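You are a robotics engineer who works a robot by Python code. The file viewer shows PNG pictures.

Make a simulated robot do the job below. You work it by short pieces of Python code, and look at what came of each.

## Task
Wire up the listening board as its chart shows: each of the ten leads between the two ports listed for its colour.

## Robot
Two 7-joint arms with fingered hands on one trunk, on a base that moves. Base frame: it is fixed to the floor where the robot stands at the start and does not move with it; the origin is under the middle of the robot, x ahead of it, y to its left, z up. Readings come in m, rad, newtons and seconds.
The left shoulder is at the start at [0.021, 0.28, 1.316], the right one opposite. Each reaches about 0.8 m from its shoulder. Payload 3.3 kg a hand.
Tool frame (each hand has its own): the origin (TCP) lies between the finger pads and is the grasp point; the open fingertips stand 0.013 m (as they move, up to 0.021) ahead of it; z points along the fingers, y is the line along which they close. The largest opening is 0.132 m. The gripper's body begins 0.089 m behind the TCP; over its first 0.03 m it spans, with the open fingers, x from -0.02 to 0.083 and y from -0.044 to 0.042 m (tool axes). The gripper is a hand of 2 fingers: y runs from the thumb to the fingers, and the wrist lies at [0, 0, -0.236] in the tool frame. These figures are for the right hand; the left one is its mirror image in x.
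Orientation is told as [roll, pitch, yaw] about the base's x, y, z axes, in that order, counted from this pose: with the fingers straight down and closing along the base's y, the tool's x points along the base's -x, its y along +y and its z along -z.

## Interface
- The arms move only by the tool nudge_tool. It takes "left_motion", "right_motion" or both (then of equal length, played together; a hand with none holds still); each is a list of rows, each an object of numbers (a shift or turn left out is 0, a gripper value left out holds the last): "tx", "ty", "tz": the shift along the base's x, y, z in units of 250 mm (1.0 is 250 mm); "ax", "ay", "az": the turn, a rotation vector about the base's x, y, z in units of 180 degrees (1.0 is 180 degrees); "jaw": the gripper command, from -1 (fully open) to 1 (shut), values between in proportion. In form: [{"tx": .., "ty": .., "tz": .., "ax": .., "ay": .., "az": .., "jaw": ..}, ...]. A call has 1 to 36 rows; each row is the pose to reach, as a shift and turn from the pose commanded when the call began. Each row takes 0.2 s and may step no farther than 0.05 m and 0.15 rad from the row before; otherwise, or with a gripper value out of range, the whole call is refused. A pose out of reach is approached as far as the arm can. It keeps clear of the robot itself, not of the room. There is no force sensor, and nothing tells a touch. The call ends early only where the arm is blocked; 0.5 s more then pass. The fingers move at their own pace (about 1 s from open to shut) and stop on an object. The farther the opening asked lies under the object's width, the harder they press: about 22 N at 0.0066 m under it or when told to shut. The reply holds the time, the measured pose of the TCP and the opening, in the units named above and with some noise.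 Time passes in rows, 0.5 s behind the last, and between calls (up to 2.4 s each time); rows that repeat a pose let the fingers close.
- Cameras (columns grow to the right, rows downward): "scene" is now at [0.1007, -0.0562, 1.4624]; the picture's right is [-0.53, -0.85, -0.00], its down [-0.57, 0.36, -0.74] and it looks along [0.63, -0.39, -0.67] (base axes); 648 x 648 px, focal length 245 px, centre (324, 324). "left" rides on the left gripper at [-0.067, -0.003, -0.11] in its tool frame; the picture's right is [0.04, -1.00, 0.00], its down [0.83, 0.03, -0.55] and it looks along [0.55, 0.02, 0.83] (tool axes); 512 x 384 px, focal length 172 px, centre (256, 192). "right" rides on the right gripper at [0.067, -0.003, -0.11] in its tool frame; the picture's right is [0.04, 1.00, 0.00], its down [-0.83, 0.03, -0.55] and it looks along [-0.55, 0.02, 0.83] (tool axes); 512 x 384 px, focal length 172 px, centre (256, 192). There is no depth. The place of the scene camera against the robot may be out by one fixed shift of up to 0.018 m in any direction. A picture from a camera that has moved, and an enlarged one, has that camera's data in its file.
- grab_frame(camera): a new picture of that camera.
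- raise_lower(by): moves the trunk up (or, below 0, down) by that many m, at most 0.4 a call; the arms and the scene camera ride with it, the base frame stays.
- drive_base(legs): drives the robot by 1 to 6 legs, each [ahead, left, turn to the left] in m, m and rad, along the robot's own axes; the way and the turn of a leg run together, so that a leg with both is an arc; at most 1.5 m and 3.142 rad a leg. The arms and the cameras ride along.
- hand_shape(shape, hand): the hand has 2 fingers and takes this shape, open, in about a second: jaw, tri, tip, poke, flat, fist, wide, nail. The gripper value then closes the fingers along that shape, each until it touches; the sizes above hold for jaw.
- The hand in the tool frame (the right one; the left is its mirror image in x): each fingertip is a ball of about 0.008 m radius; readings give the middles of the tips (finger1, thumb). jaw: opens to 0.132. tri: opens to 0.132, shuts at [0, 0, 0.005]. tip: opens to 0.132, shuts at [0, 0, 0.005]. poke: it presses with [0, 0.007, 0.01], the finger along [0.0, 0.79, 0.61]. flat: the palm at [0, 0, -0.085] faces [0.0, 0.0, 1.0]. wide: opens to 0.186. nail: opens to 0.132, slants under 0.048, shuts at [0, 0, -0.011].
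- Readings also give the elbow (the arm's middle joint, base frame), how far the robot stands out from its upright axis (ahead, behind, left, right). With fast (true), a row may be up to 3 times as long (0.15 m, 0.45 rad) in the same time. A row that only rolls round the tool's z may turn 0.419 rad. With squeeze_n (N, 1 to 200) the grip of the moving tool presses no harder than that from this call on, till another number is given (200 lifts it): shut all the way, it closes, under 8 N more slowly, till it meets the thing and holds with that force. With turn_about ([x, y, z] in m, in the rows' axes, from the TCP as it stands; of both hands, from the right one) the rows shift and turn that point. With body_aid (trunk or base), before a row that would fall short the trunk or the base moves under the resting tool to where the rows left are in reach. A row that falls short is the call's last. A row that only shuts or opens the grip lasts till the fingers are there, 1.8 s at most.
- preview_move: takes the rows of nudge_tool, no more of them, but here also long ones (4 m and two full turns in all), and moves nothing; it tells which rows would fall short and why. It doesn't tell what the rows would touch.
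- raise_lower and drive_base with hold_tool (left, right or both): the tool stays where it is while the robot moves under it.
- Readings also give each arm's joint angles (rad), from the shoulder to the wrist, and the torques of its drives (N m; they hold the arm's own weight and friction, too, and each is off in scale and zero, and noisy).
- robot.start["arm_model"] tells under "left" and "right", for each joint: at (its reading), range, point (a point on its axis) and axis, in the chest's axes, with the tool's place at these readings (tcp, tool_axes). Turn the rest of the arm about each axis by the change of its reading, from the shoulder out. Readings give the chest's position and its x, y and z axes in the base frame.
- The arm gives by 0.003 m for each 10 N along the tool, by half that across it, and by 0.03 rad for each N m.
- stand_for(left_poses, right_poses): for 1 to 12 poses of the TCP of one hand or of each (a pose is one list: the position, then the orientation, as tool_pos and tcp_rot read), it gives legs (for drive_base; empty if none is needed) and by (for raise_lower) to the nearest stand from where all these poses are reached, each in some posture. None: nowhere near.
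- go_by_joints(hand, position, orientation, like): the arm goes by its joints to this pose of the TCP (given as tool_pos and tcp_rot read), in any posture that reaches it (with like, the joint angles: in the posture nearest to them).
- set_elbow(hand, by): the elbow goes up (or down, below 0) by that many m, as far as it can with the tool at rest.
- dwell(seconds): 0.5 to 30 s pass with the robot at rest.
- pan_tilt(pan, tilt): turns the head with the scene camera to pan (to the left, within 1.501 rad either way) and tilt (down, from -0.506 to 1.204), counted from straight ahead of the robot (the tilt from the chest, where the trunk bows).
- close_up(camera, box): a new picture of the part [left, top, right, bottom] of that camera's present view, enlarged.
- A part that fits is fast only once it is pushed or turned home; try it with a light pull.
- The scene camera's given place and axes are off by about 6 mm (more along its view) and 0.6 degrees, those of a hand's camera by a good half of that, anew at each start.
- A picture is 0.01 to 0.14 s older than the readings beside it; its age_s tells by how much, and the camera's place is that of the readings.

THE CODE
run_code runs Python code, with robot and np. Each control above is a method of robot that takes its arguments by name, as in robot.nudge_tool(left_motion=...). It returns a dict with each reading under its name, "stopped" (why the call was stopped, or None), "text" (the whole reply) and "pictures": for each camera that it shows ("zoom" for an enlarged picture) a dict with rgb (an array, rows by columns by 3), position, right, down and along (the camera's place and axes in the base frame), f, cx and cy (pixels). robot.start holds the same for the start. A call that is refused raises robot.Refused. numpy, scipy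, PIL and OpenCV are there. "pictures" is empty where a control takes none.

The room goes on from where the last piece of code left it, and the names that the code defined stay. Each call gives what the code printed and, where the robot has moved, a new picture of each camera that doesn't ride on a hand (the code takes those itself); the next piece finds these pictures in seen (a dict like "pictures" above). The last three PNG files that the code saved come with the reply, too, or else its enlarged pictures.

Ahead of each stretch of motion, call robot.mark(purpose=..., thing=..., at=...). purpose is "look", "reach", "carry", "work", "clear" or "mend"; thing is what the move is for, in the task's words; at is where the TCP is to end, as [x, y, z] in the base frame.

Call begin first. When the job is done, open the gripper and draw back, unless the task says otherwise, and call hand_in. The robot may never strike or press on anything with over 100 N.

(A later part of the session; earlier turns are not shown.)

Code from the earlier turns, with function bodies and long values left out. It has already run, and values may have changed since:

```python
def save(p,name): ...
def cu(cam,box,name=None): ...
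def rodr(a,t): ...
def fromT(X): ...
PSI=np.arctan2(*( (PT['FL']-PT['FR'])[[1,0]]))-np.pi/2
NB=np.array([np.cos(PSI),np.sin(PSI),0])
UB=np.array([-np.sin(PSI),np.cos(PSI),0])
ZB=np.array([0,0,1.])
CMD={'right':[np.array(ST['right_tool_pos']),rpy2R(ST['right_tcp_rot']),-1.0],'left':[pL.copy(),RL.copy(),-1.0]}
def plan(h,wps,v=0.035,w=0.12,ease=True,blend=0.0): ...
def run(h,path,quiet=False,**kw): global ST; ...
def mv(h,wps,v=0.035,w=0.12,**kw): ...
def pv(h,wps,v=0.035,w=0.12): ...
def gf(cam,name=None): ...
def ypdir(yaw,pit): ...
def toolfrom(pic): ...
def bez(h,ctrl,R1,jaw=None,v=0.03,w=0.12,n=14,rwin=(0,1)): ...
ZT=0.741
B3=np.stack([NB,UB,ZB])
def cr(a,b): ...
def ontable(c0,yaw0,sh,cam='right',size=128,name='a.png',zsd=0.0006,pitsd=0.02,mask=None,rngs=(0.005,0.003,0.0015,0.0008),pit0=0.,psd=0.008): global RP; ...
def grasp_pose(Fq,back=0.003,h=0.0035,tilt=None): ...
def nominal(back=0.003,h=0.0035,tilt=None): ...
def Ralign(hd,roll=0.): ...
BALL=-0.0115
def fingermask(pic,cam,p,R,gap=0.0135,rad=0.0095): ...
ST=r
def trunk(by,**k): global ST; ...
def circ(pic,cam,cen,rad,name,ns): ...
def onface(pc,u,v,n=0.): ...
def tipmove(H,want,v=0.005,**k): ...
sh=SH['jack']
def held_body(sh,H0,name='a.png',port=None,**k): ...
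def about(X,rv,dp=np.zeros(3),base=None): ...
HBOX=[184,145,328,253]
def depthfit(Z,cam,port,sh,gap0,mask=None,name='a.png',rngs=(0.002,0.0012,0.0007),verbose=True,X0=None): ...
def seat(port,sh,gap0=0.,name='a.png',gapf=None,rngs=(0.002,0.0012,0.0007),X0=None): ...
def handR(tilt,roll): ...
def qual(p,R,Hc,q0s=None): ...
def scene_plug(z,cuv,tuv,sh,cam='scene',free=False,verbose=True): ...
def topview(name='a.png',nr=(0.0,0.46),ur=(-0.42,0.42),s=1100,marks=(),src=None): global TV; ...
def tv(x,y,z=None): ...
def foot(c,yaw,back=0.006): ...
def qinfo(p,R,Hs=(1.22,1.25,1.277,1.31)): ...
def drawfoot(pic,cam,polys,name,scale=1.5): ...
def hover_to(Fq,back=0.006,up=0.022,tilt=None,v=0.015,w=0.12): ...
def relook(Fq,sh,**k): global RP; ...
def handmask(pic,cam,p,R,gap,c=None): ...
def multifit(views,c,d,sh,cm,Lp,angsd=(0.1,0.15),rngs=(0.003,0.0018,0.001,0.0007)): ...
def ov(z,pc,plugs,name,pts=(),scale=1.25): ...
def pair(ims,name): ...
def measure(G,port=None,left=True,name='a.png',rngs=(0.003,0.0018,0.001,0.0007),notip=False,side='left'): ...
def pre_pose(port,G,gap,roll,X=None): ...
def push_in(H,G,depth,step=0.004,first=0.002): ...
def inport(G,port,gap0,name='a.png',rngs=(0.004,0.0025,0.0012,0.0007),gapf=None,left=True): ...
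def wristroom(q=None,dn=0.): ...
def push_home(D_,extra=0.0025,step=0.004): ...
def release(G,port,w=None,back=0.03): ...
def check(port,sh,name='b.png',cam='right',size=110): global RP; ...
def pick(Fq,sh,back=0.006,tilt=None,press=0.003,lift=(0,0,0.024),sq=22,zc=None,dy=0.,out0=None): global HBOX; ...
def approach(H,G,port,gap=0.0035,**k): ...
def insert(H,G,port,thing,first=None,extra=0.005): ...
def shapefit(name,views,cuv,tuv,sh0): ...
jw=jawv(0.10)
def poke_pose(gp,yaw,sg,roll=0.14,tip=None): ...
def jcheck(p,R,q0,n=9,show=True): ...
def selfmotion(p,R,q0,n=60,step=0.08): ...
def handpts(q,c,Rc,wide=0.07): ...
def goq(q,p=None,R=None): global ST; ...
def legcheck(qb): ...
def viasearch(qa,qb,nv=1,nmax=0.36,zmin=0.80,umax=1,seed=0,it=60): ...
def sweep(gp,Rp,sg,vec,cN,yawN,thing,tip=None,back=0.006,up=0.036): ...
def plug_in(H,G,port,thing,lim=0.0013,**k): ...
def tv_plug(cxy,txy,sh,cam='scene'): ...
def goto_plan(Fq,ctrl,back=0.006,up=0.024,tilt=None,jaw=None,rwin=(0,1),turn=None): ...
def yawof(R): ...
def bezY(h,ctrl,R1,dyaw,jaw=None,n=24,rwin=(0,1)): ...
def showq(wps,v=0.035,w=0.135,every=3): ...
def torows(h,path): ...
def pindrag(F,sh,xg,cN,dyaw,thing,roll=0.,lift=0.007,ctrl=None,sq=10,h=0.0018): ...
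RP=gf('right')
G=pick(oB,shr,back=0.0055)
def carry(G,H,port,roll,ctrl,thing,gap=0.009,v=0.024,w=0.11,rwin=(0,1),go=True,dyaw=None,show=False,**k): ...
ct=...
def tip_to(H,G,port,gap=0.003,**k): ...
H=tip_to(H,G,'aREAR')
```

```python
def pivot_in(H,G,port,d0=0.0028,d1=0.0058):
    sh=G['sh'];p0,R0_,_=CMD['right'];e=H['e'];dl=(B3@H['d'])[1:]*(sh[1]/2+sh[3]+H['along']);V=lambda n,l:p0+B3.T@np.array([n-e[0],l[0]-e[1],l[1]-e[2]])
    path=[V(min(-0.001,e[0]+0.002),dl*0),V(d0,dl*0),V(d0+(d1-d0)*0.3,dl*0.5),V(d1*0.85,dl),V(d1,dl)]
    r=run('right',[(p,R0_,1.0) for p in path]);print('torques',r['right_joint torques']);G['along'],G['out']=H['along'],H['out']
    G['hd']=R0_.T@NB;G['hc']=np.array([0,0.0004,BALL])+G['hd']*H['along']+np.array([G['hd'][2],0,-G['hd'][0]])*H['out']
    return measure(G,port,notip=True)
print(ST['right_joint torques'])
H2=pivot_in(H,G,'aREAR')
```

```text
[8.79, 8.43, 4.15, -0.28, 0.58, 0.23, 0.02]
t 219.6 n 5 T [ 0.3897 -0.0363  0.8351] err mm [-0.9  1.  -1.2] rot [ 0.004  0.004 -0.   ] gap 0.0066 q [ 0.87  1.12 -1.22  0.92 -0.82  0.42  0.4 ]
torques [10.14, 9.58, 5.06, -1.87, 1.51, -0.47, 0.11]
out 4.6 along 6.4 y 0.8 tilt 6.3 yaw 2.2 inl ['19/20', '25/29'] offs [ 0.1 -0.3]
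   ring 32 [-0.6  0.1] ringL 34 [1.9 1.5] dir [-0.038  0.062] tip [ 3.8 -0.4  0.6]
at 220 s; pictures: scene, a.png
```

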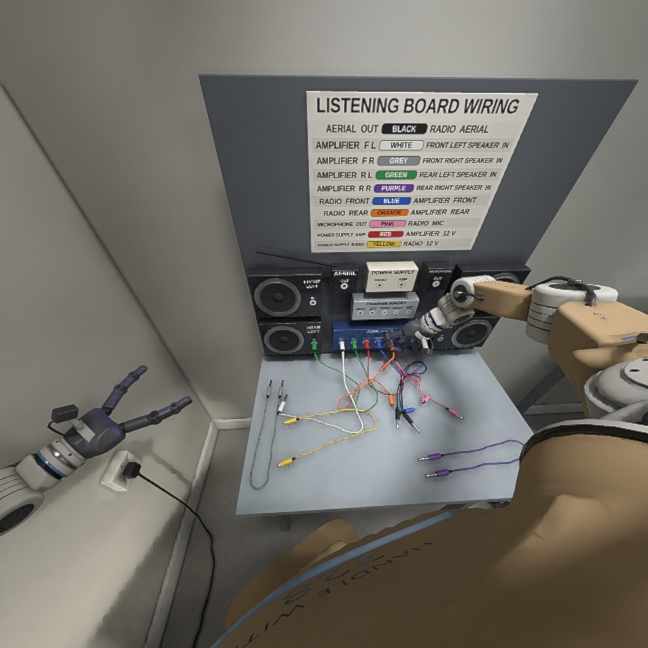

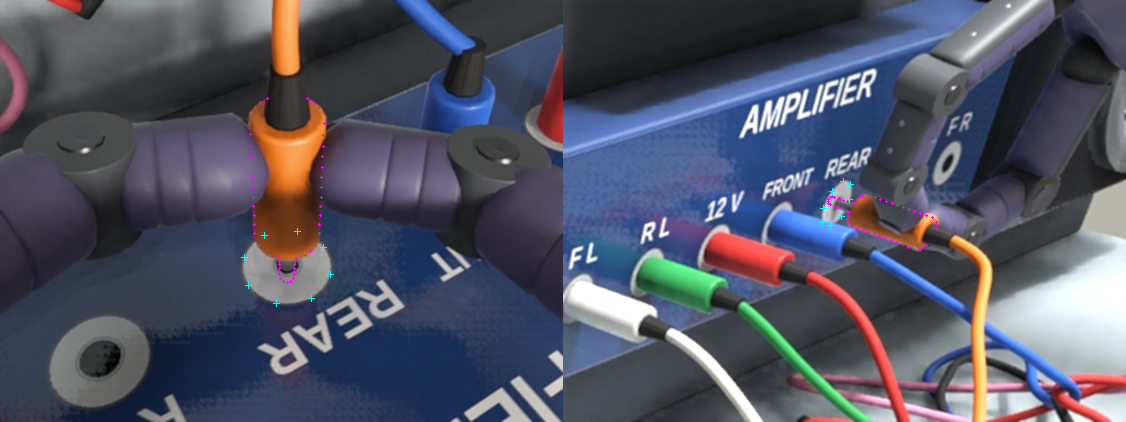

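```python
p0,R0_,_=CMD['right'];dl=(B3@H2['d'])[1:]*0.0345
V=lambda n,l:p0+B3.T@np.array([n,l[0],l[1]])
r=run('right',[(p,R0_,1.0) for p in (V(0,dl*0.6),V(0.001,dl*1.1),V(0.004,dl*1.1),V(0.0075,dl*1.1))]);print(r['right_joint torques'])
D_=inport(G,'aREAR',0.003)
```

```text
t 221.1 n 4 T [ 0.3943 -0.037   0.8373] err mm [-3.3  2.8 -1.4] rot [0.005 0.006 0.004] gap 0.0066 q [ 0.91  1.09 -1.25  0.85 -0.84  0.45  0.37]
[12.3, 10.51, 5.9, -2.76, 2.8, -0.94, 0.12]
aREAR gap 3.5 mm port off [-2.1  0.6] inl body 14/20 ring 33/34
   in hand: out 4.7 along 6.6 y 0.6 tilt 10.2
   side: aREAR gap 4.8 mm port off [1.7 1.7] inl body 21/26 ring 28/35
at 221 s; pictures: scene, a.png
```

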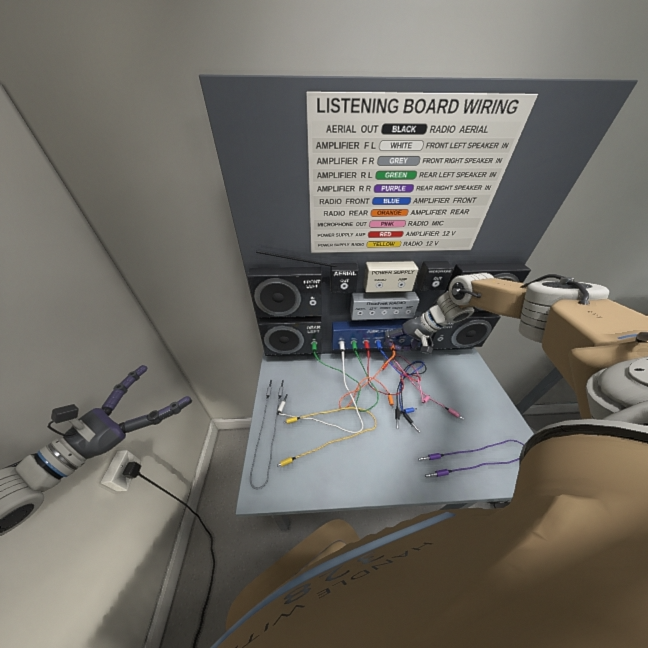

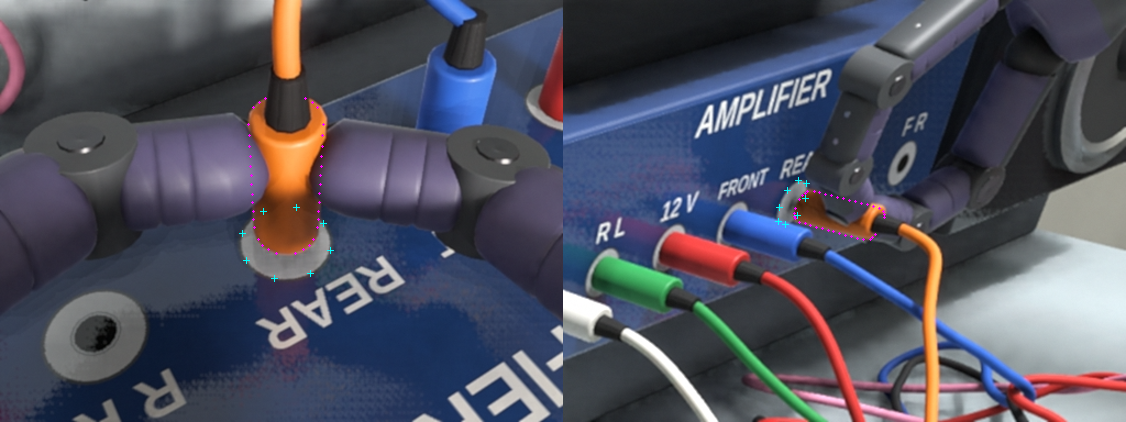

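```python
D_['gap']=0.004
push_home(D_,extra=0.0025);D_=inport(G,'aREAR',0.0,name='b.png',rngs=(0.003,0.002,0.001,0.0007))
```

```text
t 222.0 n 2 T [ 0.3997 -0.036   0.8367] err mm [-3.9  4.2 -2. ] rot [0.005 0.006 0.004] gap 0.0066 q [ 0.95  1.05 -1.29  0.78 -0.86  0.48  0.34]
torques [12.71, 11.16, 6.6, -2.77, 3.54, -1.02, 0.17]
aREAR gap -0.5 mm port off [-0.9  1. ] inl body 14/22 ring 26/27
   in hand: out 3.9 along 4.7 y 0.8 tilt 10.3
   side: aREAR gap -2.4 mm port off [-0.9  1. ] inl body 18/26 ring 4/7
at 222 s; pictures: scene, b.png
```

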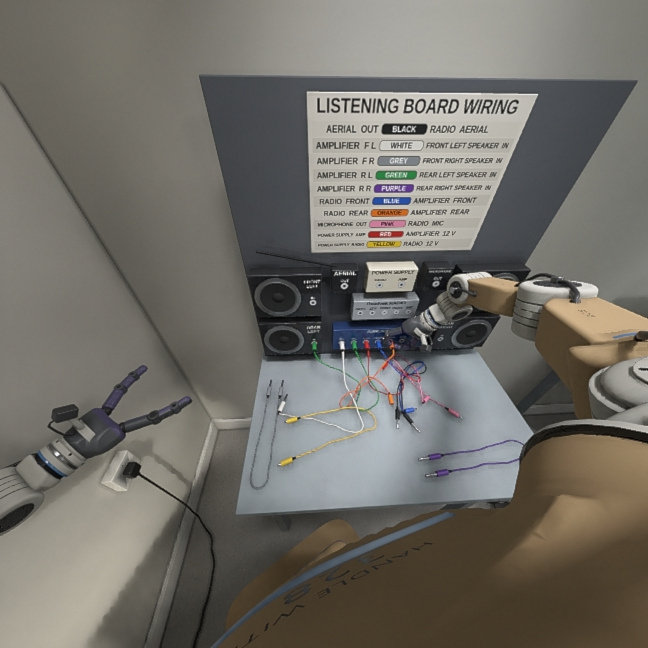

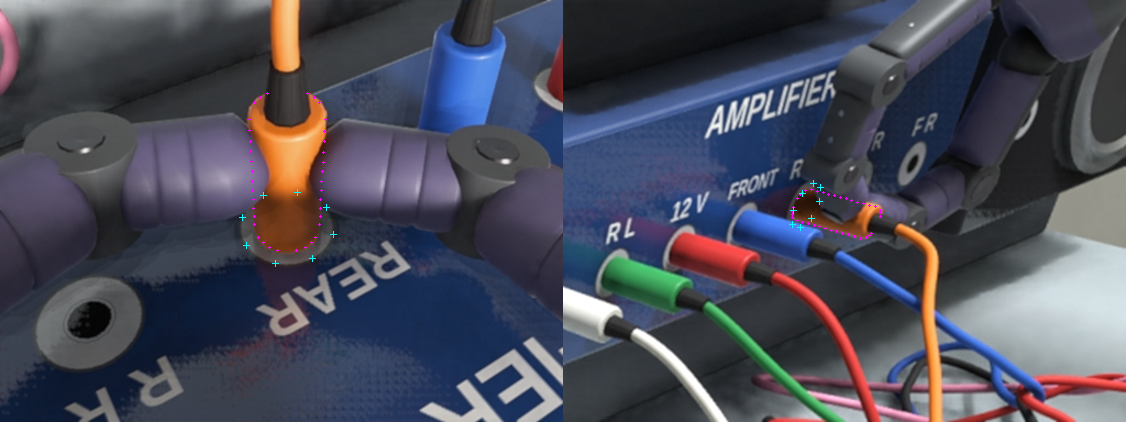

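```python
release(G,'aREAR');topview('a.png')
```

```text
t 224.8 n 8 T [ 0.3492 -0.0556  0.8716] err mm [0.4 1.7 1. ] rot [-0.001 -0.001 -0.005] gap 0.0197 q [ 0.7   1.37 -1.11  1.33 -0.73  0.35  0.57]
aREAR gap -0.5 mm port off [-0.4  0.5] inl body 14/38 ring 35/35
at 225 s; pictures: scene, b.png, a.png
```

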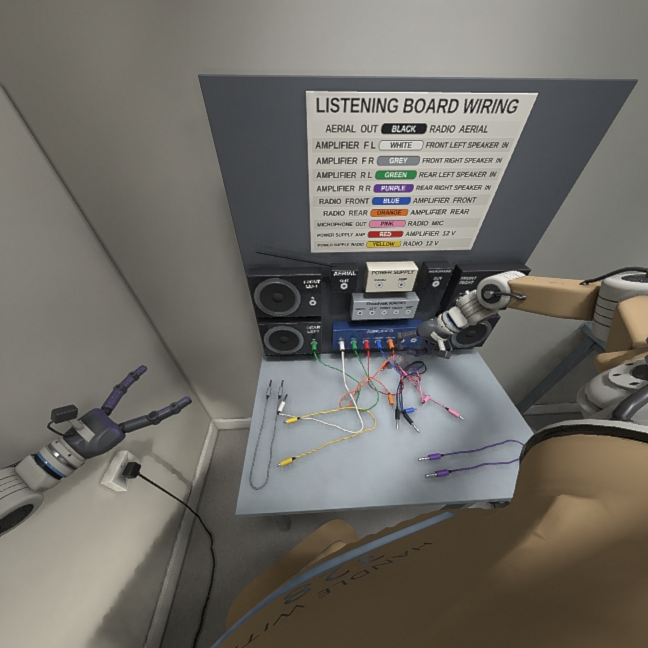

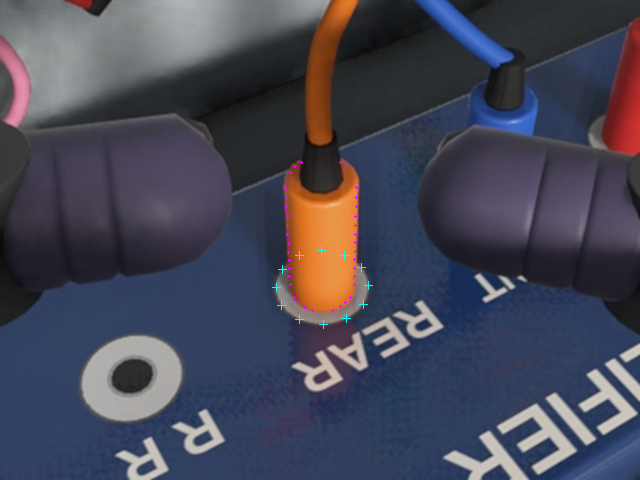

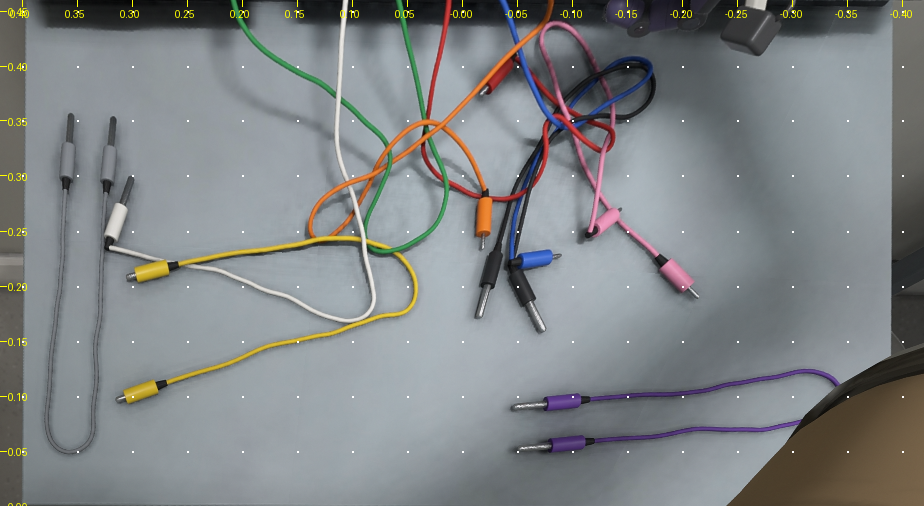

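```python
topview('a.png',nr=(0.0,0.22),ur=(-0.22,0.02),s=3000)
pA=ontable(fromT((0.094,-0.092,ZT+0.0063)),PSI+1.68,sh,cam='scene',size=70,name='b.png',zsd=0.0003,rngs=(0.004,0.002,0.001),psd=0.004)
pB=ontable(fromT((0.056,-0.096,ZT+0.0063)),PSI+1.68,sh,cam='scene',size=70,name='c.png',zsd=0.0003,rngs=(0.004,0.002,0.001),psd=0.004)
Gn=dict(sh=sh,hd=nominal()[1]);Gn['hc']=np.array([0,0,BALL])+Gn['hd']*0.006+np.array([0,0,0.002])
for port,roll in (('aRR',0.55),('aFR',0.55),('RR',0.25)):
    print(port);qinfo(*pre_pose(port,Gn,-0.028,roll));qinfo(*pre_pose(port,Gn,0.05,roll))
print('pick');qinfo(*grasp_pose(pA));qinfo(*grasp_pose(dict(c=pA['c'],yaw=PSI+0.1)))
```

```text
plug T [ 0.0939 -0.0901  0.7473] yaw-board 1.695 pit 0.039 inl 42 49 51
plug T [ 0.0561 -0.094   0.7473] yaw-board 1.685 pit 0.006 inl 45 49 51
aRR
1.22 [ 1.01  1.19 -1.24  0.84 -0.99  0.5   0.24] 0.47
1.25 [ 0.99  1.12 -1.32  0.74 -0.9   0.56  0.24] 0.54
1.277 [ 0.98  1.06 -1.46  0.64 -0.77  0.66  0.3 ] 0.44
1.31 [ 0.95  0.96 -1.67  0.5  -0.51  0.8   0.47] 0.3
1.22 [ 0.1   1.48 -0.52  1.47 -0.71  0.35  0.55] 0.76
1.25 [ 0.17  1.39 -0.6   1.38 -0.71  0.34  0.47] 0.75
1.277 [ 0.21  1.31 -0.65  1.29 -0.72  0.33  0.4 ] 0.75
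1.31 [ 0.26  1.22 -0.71  1.15 -0.72  0.35  0.31] 0.75
aFR
1.22 [ 1.16  1.18 -1.58  0.69 -0.89  0.72  0.25] 0.49
1.25 [ 1.09  1.12 -1.66  0.61 -0.73  0.81  0.32] 0.41
1.277 [ 1.03  1.05 -1.76  0.51 -0.54  0.89  0.45] 0.31
1.31 [ 0.86  0.88 -1.93  0.2  -0.03  1.08  0.87] 0.0
1.22 [ 0.01  1.52 -0.51  1.37 -0.65  0.49  0.5 ] 0.82
1.25 [ 0.14  1.42 -0.62  1.27 -0.7   0.46  0.4 ] 0.77
1.277 [ 0.21  1.34 -0.69  1.16 -0.71  0.46  0.32] 0.76
1.31 [ 0.3   1.24 -0.78  1.01 -0.72  0.48  0.23] 0.75
RR
1.22 [ 1.33  1.17 -1.83  0.56 -0.99  0.6   0.1 ] 0.36
1.25 [ 1.23  1.12 -1.89  0.51 -0.83  0.69  0.2 ] 0.31
1.277 [ 1.14  1.06 -1.98  0.44 -0.63  0.78  0.35] 0.24
1.31 [ 0.97  0.96 -2.15  0.28 -0.22  0.92  0.72] 0.08
1.22 [-0.01  1.61 -0.51  1.32 -0.79  0.34  0.38] 0.67
1.25 [ 0.13  1.49 -0.6   1.22 -0.85  0.28  0.28] 0.62
1.277 [ 0.23  1.42 -0.7   1.14 -0.83  0.27  0.22] 0.63
1.31 [ 0.3   1.32 -0.79  1.   -0.82  0.27  0.14] 0.65
pick
1.22 [-0.17  1.57 -0.87  2.07 -0.46 -0.27 -0.96] 0.44
1.25 [-0.16  1.46 -0.87  1.97 -0.47 -0.28 -1.03] 0.55
1.277 [-0.14  1.37 -0.89  1.86 -0.47 -0.28 -1.1 ] 0.65
1.31 [-0.11  1.26 -0.92  1.73 -0.46 -0.26 -1.17] 0.79
1.22 [-0.84  1.19  0.    2.24 -0.73 -0.82  0.5 ] 0.27
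1.25 [-0.66  1.23 -0.32  2.13 -0.5  -0.8   0.41] 0.38
1.277 [-0.48  1.22 -0.58  2.03 -0.37 -0.78  0.34] 0.49
1.31 [-0.37  1.15 -0.72  1.89 -0.28 -0.74  0.25] 0.62
at 225 s; pictures: a.png, b.png, c.png
```

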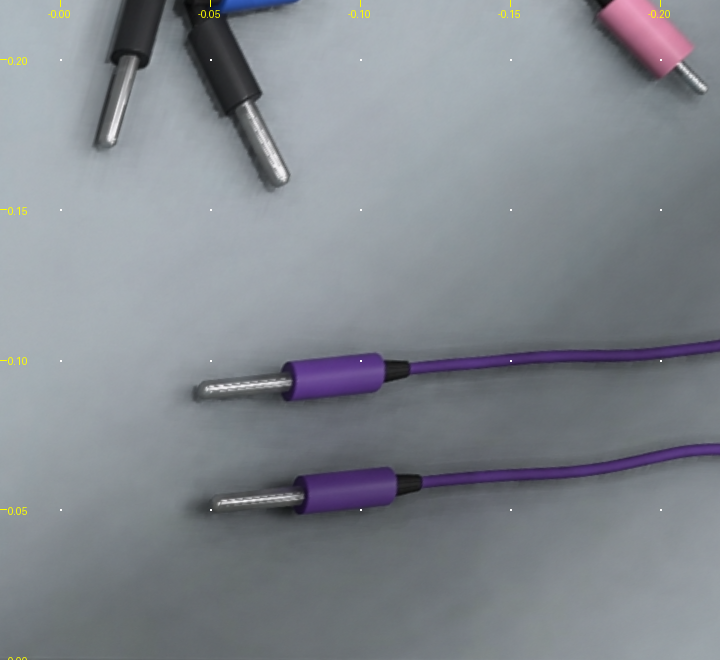

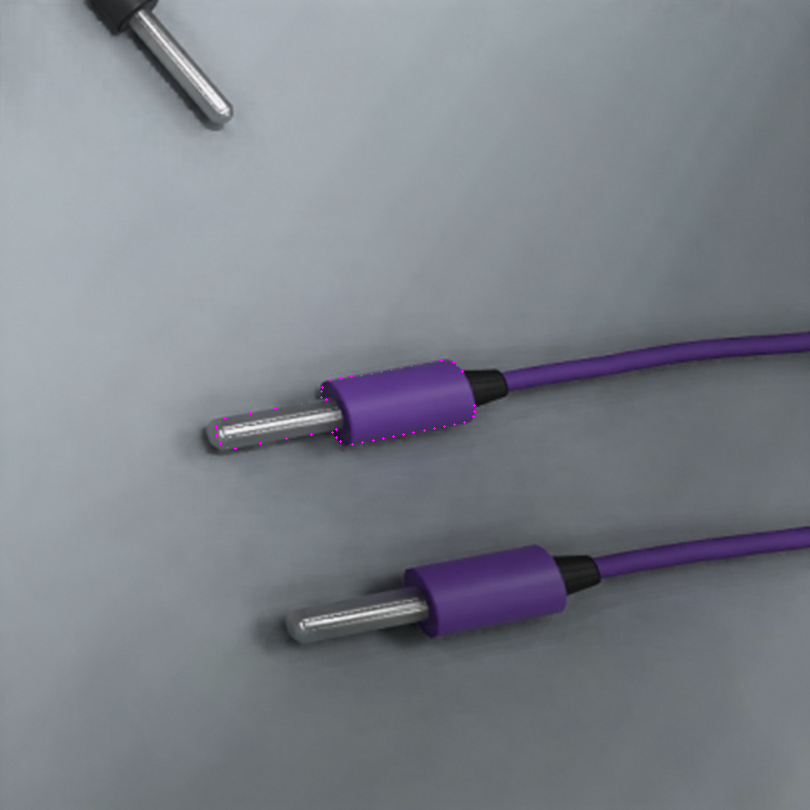

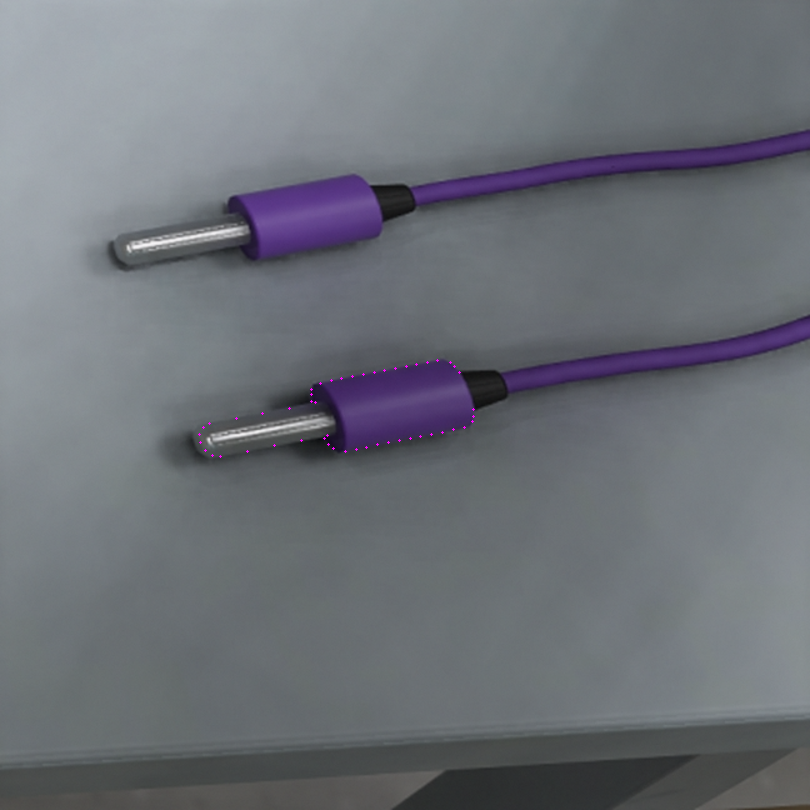

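```python
yw=pA['yaw'];dA=ypdir(yw,0);gp=(pA['c']+pB['c'])/2+dA*0.003;gp[2]=ZT+0.0092
pp,Rp=poke_pose(gp,yw,+1);hov=pp+ZB*(0.024+0.05);p0=CMD['right'][0]
wps=bez('right',[p0-NB*0.09+ZB*0.0,hov+ZB*0.04+NB*0.03,hov],Rp,jaw=jw,rwin=(0.1,1))
showq(wps);print(pv('right',wps,v=0.035,w=0.135))
robot.mark(purpose='reach',thing='purple plug',at=pp.tolist())
r=mv('right',wps,v=0.035,w=0.135)
r=trunk(-0.05)
pA=relook(pA,sh);save(RP,'b.png')
```

```text
0 [ 0.333 -0.058  0.871] [ 0.64  1.41 -1.1   1.4  -0.67  0.34  0.6 ] 0.0000 max n 0.347 min z 0.834
3 [ 0.273 -0.062  0.871] [ 0.51  1.55 -1.1   1.66 -0.58  0.26  0.35] 0.0000 max n 0.294 min z 0.842
6 [ 0.225 -0.069  0.869] [ 0.41  1.64 -1.09  1.85 -0.54  0.16  0.04] 0.0000 max n 0.269 min z 0.850
9 [ 0.183 -0.076  0.864] [ 0.32  1.71 -1.1   2.02 -0.5   0.02 -0.29] 0.0000 max n 0.244 min z 0.856
12 [ 0.15  -0.082  0.853] [ 0.23  1.72 -1.12  2.14 -0.44 -0.17 -0.63] 0.0000 max n 0.219 min z 0.850
15 [ 0.131 -0.083  0.837] [ 0.16  1.69 -1.14  2.2  -0.39 -0.34 -0.95] 0.0000 max n 0.200 min z 0.827
15 [ 0.131 -0.083  0.837] [ 0.16  1.69 -1.14  2.2  -0.39 -0.34 -0.95] 0.0000 max n 0.200 min z 0.827
every row is in reach
right fingertips at the last pose, as now bent (base frame): [[0.386, -0.457, 0.845], [0.421, -0.467, 0.852]]
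t 228.4 n 16 T [ 0.1314 -0.0836  0.8378] err mm [ 0.2 -0.4  0.6] rot [0.004 0.003 0.   ] gap 0.0993 q [ 0.45  1.69 -1.4   2.21 -0.43 -0.35 -0.96]
trunk [0.1812, -0.0472, 1.2263] err [-0.1 -0.3  0.5] t 229.6
plug T [ 0.0935 -0.092   0.7477] yaw-board 1.680 pit 0.002 inl 42 44 45
at 230 s; pictures: scene, a.png, b.png
```

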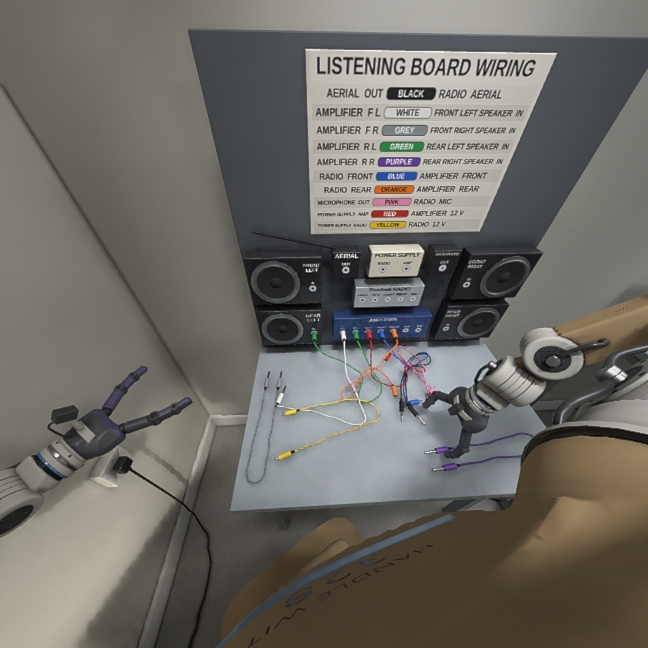

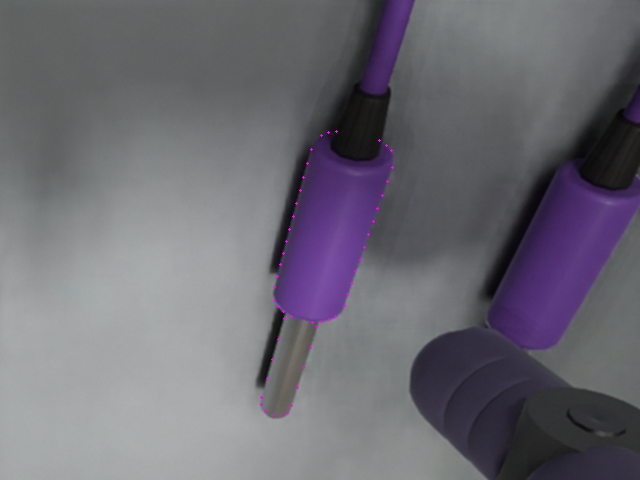

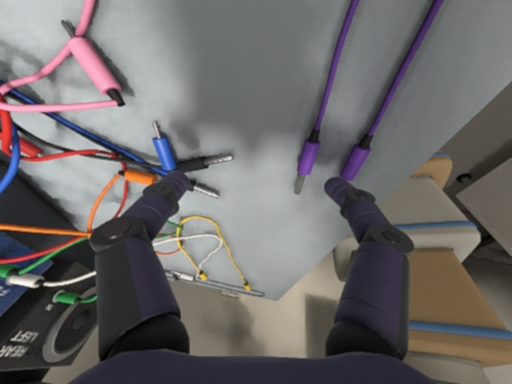

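```python
yw=pA['yaw'];dA=ypdir(yw,0);side=-cr(ZB,dA);gp=pA['c']-side*0.0185+dA*0.002;gp[2]=ZT+0.0092
vec=side*0.024;cN=pA['c']+side*0.0195
r=sweep(gp,Rp,+1,vec,cN,yw,'purple plug')
pA['c']=cN;RP=gf('right');save(RP,'b.png')
pA=ontable(cN,yw,sh,rngs=(0.008,0.004,0.002,0.001));drawfoot(RP,'right',[foot(pA['c'],pA['yaw'])],'b.png',2)
```

```text
t 233.2 n 16 T [ 0.1152 -0.101   0.7736] err mm [0.4 0.4 1.5] rot [ 0.003 -0.004  0.005] gap 0.0189 q [ 0.17  1.67 -1.13  2.11 -0.5  -0.2  -0.92]
plug T [ 0.1084 -0.0905  0.7471] yaw-board 1.540 pit 0.014 inl 48 52 53
at 233 s; pictures: scene, a.png, b.png
```

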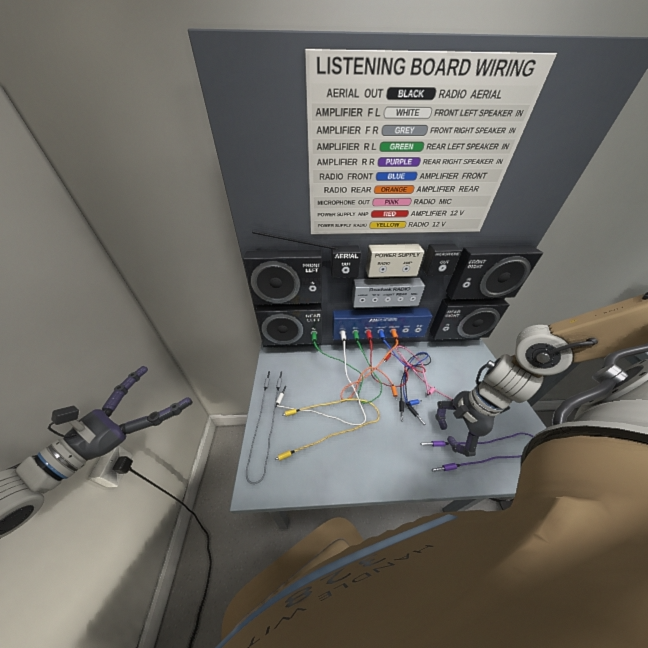

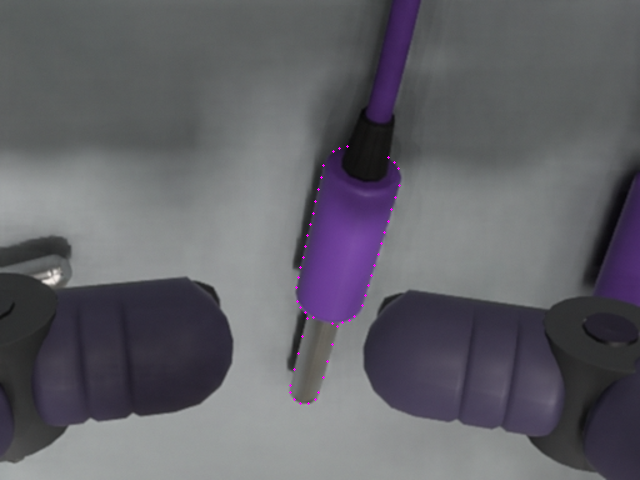

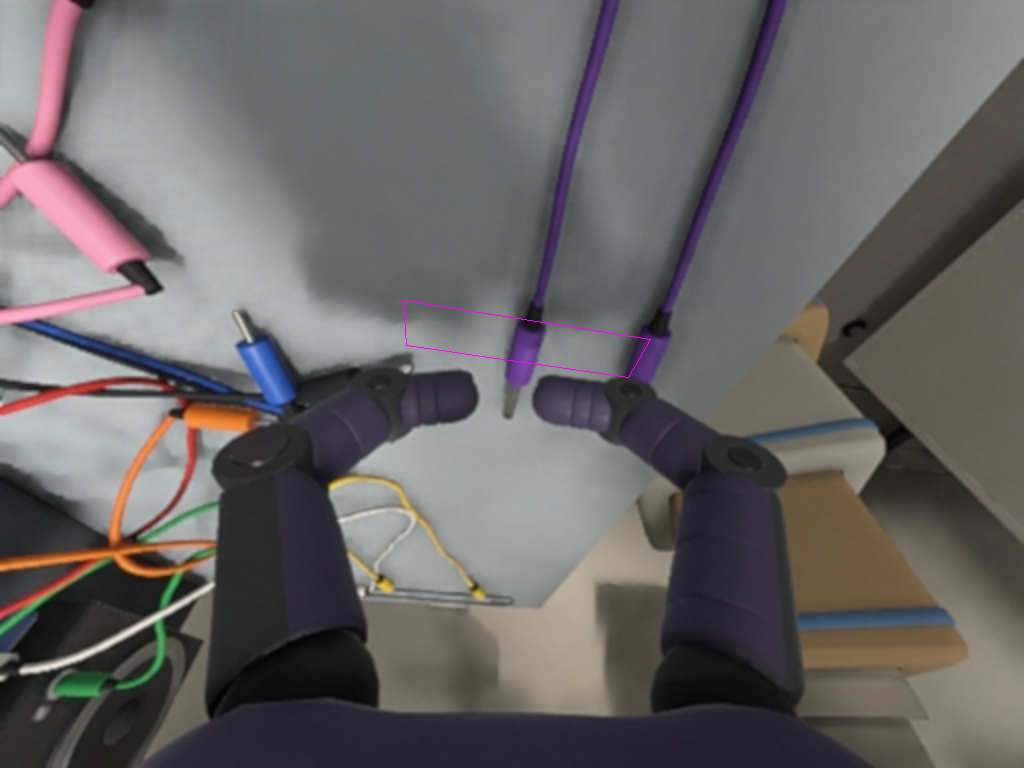

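```python
def pick(Fq,sh,back=0.006,tilt=None,press=0.003,lift=(0,0,0.024),sq=22,zc=None,dy=0.,out0=None,roll=0.):
    global HBOX
    Fq=dict(Fq);c=Fq['c'].copy();c[2]=min(c[2],ZT+sh[0]+0.0008) if zc is None else zc;Fq['c']=c
    hh=0.0078-sh[0]
    tcp,Rg=grasp_pose(Fq,back=back,h=hh,tilt=tilt)
    if roll:b=tcp+Rg[:,2]*BALL;Rg=rodr(ypdir(Fq['yaw'],0),roll)@Rg;tcp=b-Rg[:,2]*BALL
    err=toolfrom(RP)[0]-CMD['right'][0];pd=tcp-err-ZB*press+Rg[:,1]*dy;j=CMD['right'][2]
    w0=[(pd-Rg[:,2]*0.021,Rg,j,0.011)] if (CMD['right'][0]-pd)[2]>0.03 else []
    path=plan('right',w0+[(pd-Rg[:,2]*0.008,Rg,j,0.010),(pd,Rg,j,0.0045)]);path+=[(pd,Rg,1.0),(pd,Rg,1.0),(pd,Rg,1.0)]
    r=run('right',path,squeeze_n=sq)
    HBOX=[184,155,328,263];Z=cu('right',HBOX);save(Z,'c.png')
    L=np.array(lift,float)
    r=run('right',[(pd+ZB*0.005,Rg,1.0),(pd+ZB*0.012+(L-ZB*L[2])*0.25,Rg,1.0),(pd+L*0.75,Rg,1.0),(pd+L,Rg,1.0)])
    G=dict(sh=sh,along=back+0.0005,out=0.0025 if out0 is None else out0,hd=nominal(tilt=tilt)[1],sa=0.001,so=0.0007)
    return G
G=pick(pA,sh,back=0.0055)
H=measure(G,left=False,name='b.png')
```

```text
t 235.6 n 9 T [ 0.1097 -0.0941  0.7357] err mm [1.  0.8 2.6] rot [0.003 0.002 0.   ] gap 0.0119 q [ 0.14  1.55 -1.17  2.03 -0.43 -0.28 -0.84]
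t 236.8 n 4 T [ 0.1087 -0.0966  0.7577] err mm [-0.9 -1.1  0.6] rot [-0.     0.001  0.001] gap 0.0091 q [ 0.14  1.62 -1.16  2.1  -0.45 -0.27 -0.8 ]
out 2.7 along 6.0 y -0.1 tilt 9.7 yaw -0.1 inl ['37/37'] offs []
at 237 s; pictures: scene, c.png, b.png
```

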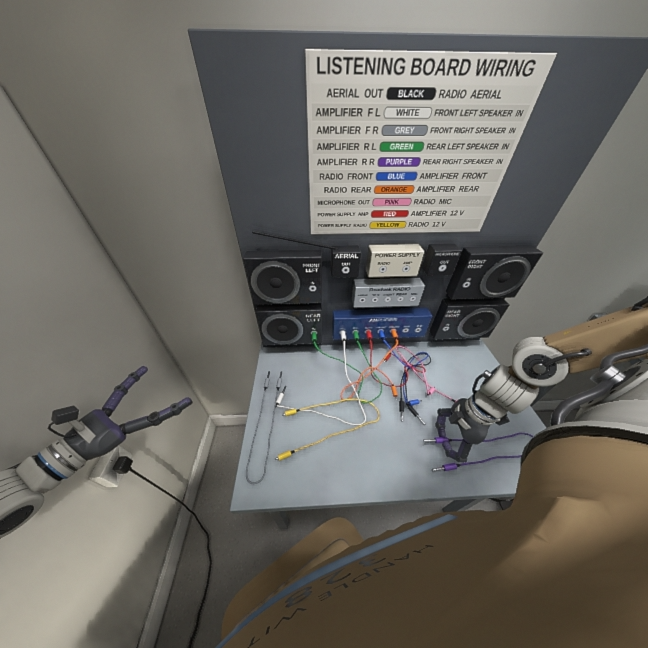

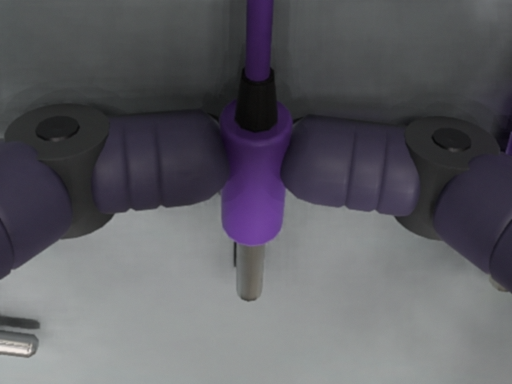

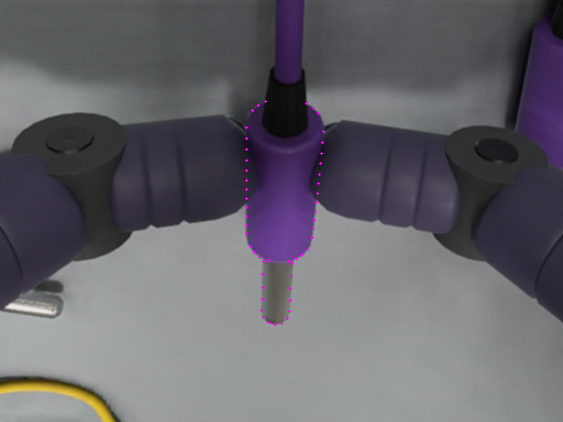

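```python
ct=[lambda p,q:p+ZB*0.08+NB*0.03-UB*0.02,lambda p,q:q-NB*0.10-UB*0.03+ZB*0.01,lambda p,q:q-NB*0.04-UB*0.01]
H=carry(G,H,'aRR',0.55,ct,'purple plug to AMPLIFIER RR',rwin=(0.05,0.85),show=True)
```

```text
0 [ 0.114 -0.097  0.767] [ 0.15  1.64 -1.13  2.1  -0.48 -0.23 -0.77] 0.0000 max n 0.184 min z 0.767
3 [ 0.151 -0.104  0.805] [ 0.2   1.75 -1.06  2.04 -0.52  0.02 -0.49] 0.0000 max n 0.217 min z 0.799
6 [ 0.198 -0.104  0.826] [ 0.25  1.73 -0.98  1.88 -0.58  0.22 -0.23] 0.0000 max n 0.254 min z 0.811
9 [ 0.247 -0.099  0.835] [ 0.29  1.64 -0.88  1.68 -0.69  0.35 -0.01] 0.0000 max n 0.289 min z 0.813
12 [ 0.293 -0.091  0.837] [ 0.35  1.52 -0.8   1.48 -0.79  0.4   0.19] 0.0000 max n 0.315 min z 0.807
15 [ 0.331 -0.082  0.836] [ 0.42  1.42 -0.77  1.34 -0.83  0.4   0.42] 0.0000 max n 0.348 min z 0.800
17 [ 0.361 -0.075  0.835] [ 0.65  1.3  -0.86  1.12 -0.99  0.38  0.32] 0.0000 max n 0.377 min z 0.799
every row is in reach
t 240.8 n 18 T [ 0.361  -0.0736  0.8358] err mm [0.1 1.2 0.5] rot [ 0.004 -0.001  0.003] gap 0.0092 q [ 0.61  1.31 -0.82  1.15 -0.98  0.37  0.33]
wrist room at home [ 9. 33.]
out 2.9 along 6.3 y -0.1 tilt 9.4 yaw 0.6 inl ['25/32', '32/43'] offs [0.4 0.2]
   ring 39 [ 0.3 -1. ] ringL 30 [2.2 1.2] dir [0.011 0.008] tip [-9.8  0.7  0.8]
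at 241 s; pictures: scene, a.png
```

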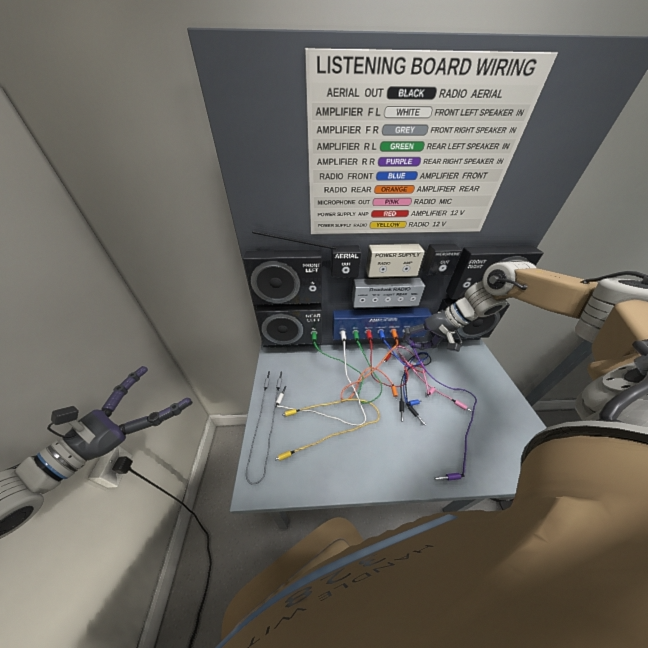

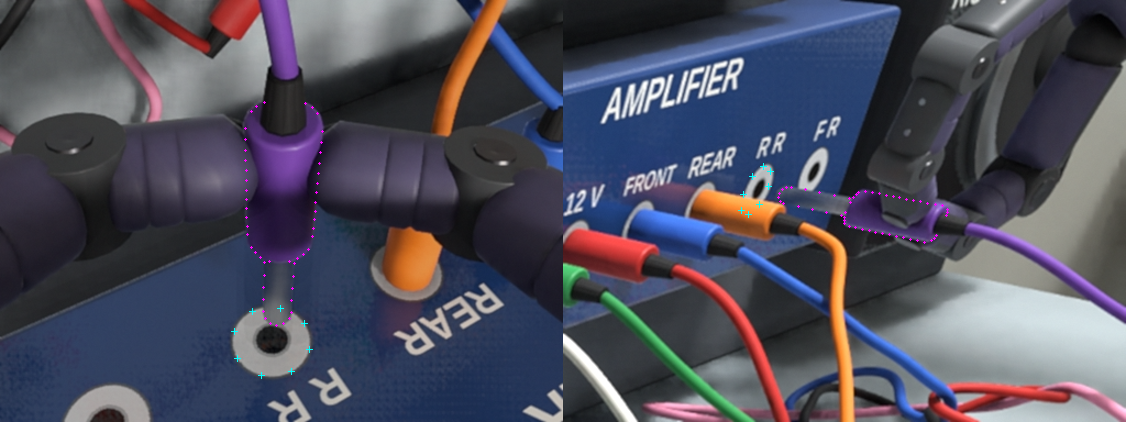

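```python
H,D_=plug_in(H,G,'aRR','purple plug into AMPLIFIER RR')
```

```text
t 242.7 n 7 T [ 0.3849 -0.0752  0.8344] err mm [-0.3 -0.1 -0.5] rot [0.004 0.003 0.001] gap 0.0089 q [ 0.84  1.19 -0.94  0.87 -1.12  0.38  0.18]
torques [8.42, 9.84, 5.1, 0.36, 1.28, 0.09, 0.13]
aRR gap 14.8 mm port off [-1.6  0.3] inl body 17/21 ring 36/36
   in hand: out 1.5 along 4.5 y 0.1 tilt 9.5
   side: aRR gap 14.8 mm port off [2.7 1.3] inl body 22/29 ring 19/35
t 244.1 n 5 T [ 0.4019 -0.0764  0.8353] err mm [-3.3 -0.   0.4] rot [0.005 0.006 0.001] gap 0.0066 q [ 1.07  1.06 -1.19  0.56 -1.18  0.49  0.03]
torques [13.63, 7.25, 5.32, -1.81, 4.32, -0.14, 0.16]
aRR gap 0.1 mm port off [-1.5 -0.2] inl body 19/22 ring 32/32
   in hand: out 2.6 along 4.1 y 0.9 tilt 9.2
   side: aRR gap 0.3 mm port off [1.4 0.9] inl body 18/26 ring 7/14
at 244 s; pictures: scene, a.png, b.png
```

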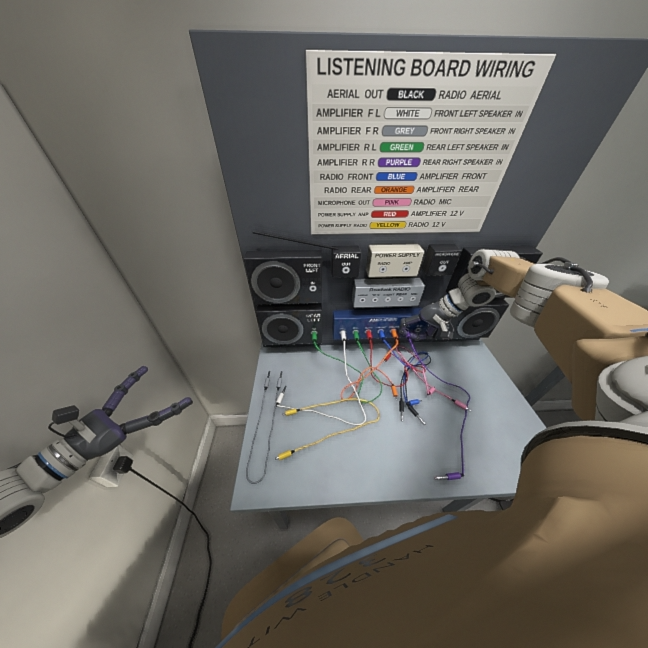

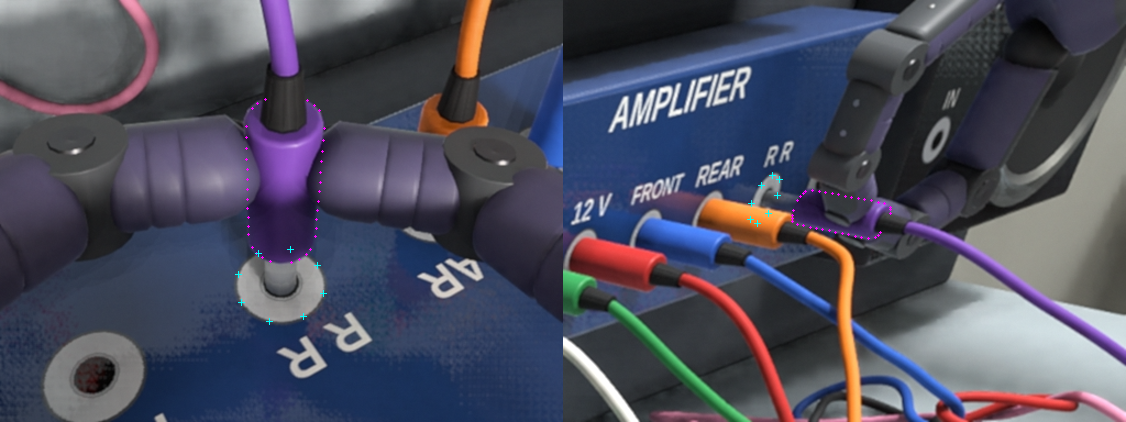

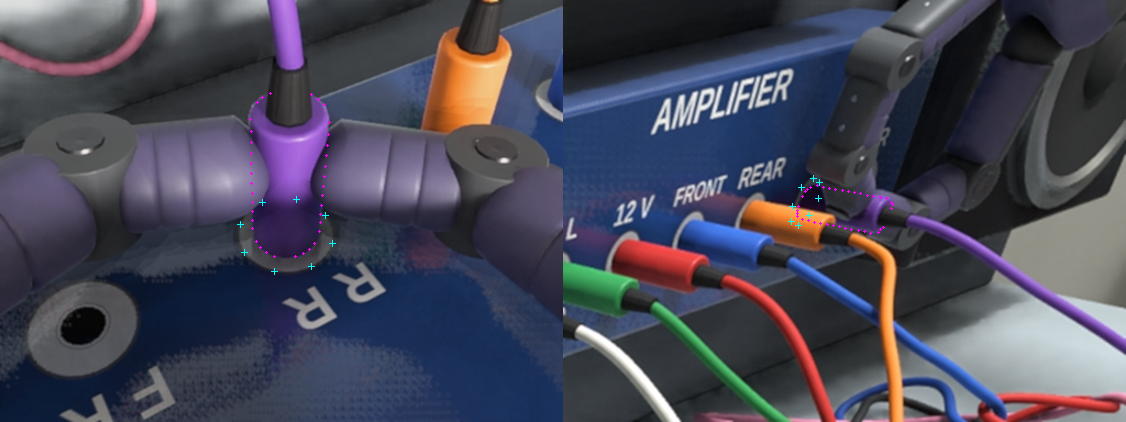

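```python
D_['gap']=0.0
push_home(D_,extra=0.002);D_=inport(G,'aRR',0.0,name='b.png',rngs=(0.003,0.002,0.001,0.0007));print(wristroom())
```

```text
t 244.8 n 1 T [ 0.4018 -0.078   0.8334] err mm [-5.9 -0.6 -1.5] rot [0.004 0.008 0.   ] gap 0.007 q [ 1.1   1.04 -1.25  0.51 -1.17  0.52  0.03]
torques [13.98, 7.3, 6.37, -1.34, 5.32, -0.19, 0.08]
aRR gap 0.1 mm port off [ 0.1 -0.3] inl body 16/22 ring 28/29
   in hand: out 2.5 along 2.9 y 0.9 tilt 9.2
   side: aRR gap 0.3 mm port off [2.4 1.2] inl body 23/26 ring 6/12
[ 9. 25.]
at 245 s; pictures: scene, b.png
```

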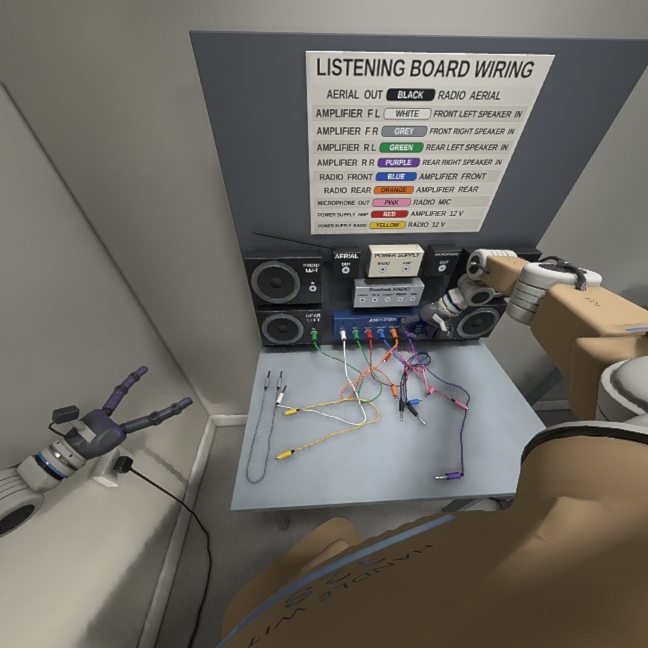

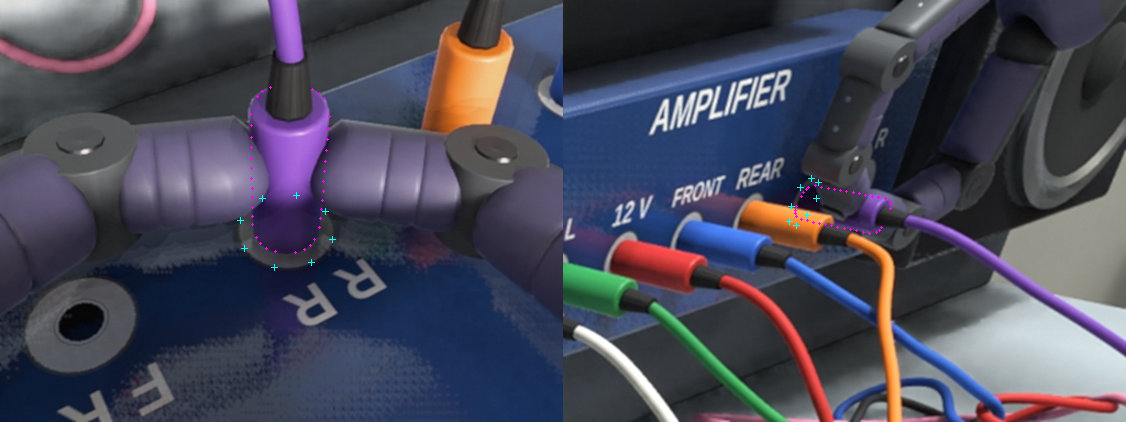

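```python
CMD['right'][0]=CMD['right'][0]
release(G,'aRR');topview('a.png')
```

```text
t 247.6 n 8 T [ 0.3529 -0.0938  0.8643] err mm [ 0.8  0.2 -2.6] rot [-0.001  0.002 -0.003] gap 0.0202 q [ 0.56  1.41 -0.74  1.24 -1.01  0.41  0.38]
aRR gap -0.2 mm port off [-0.7 -0.7] inl body 29/38 ring 34/34
at 248 s; pictures: scene, b.png, a.png
```

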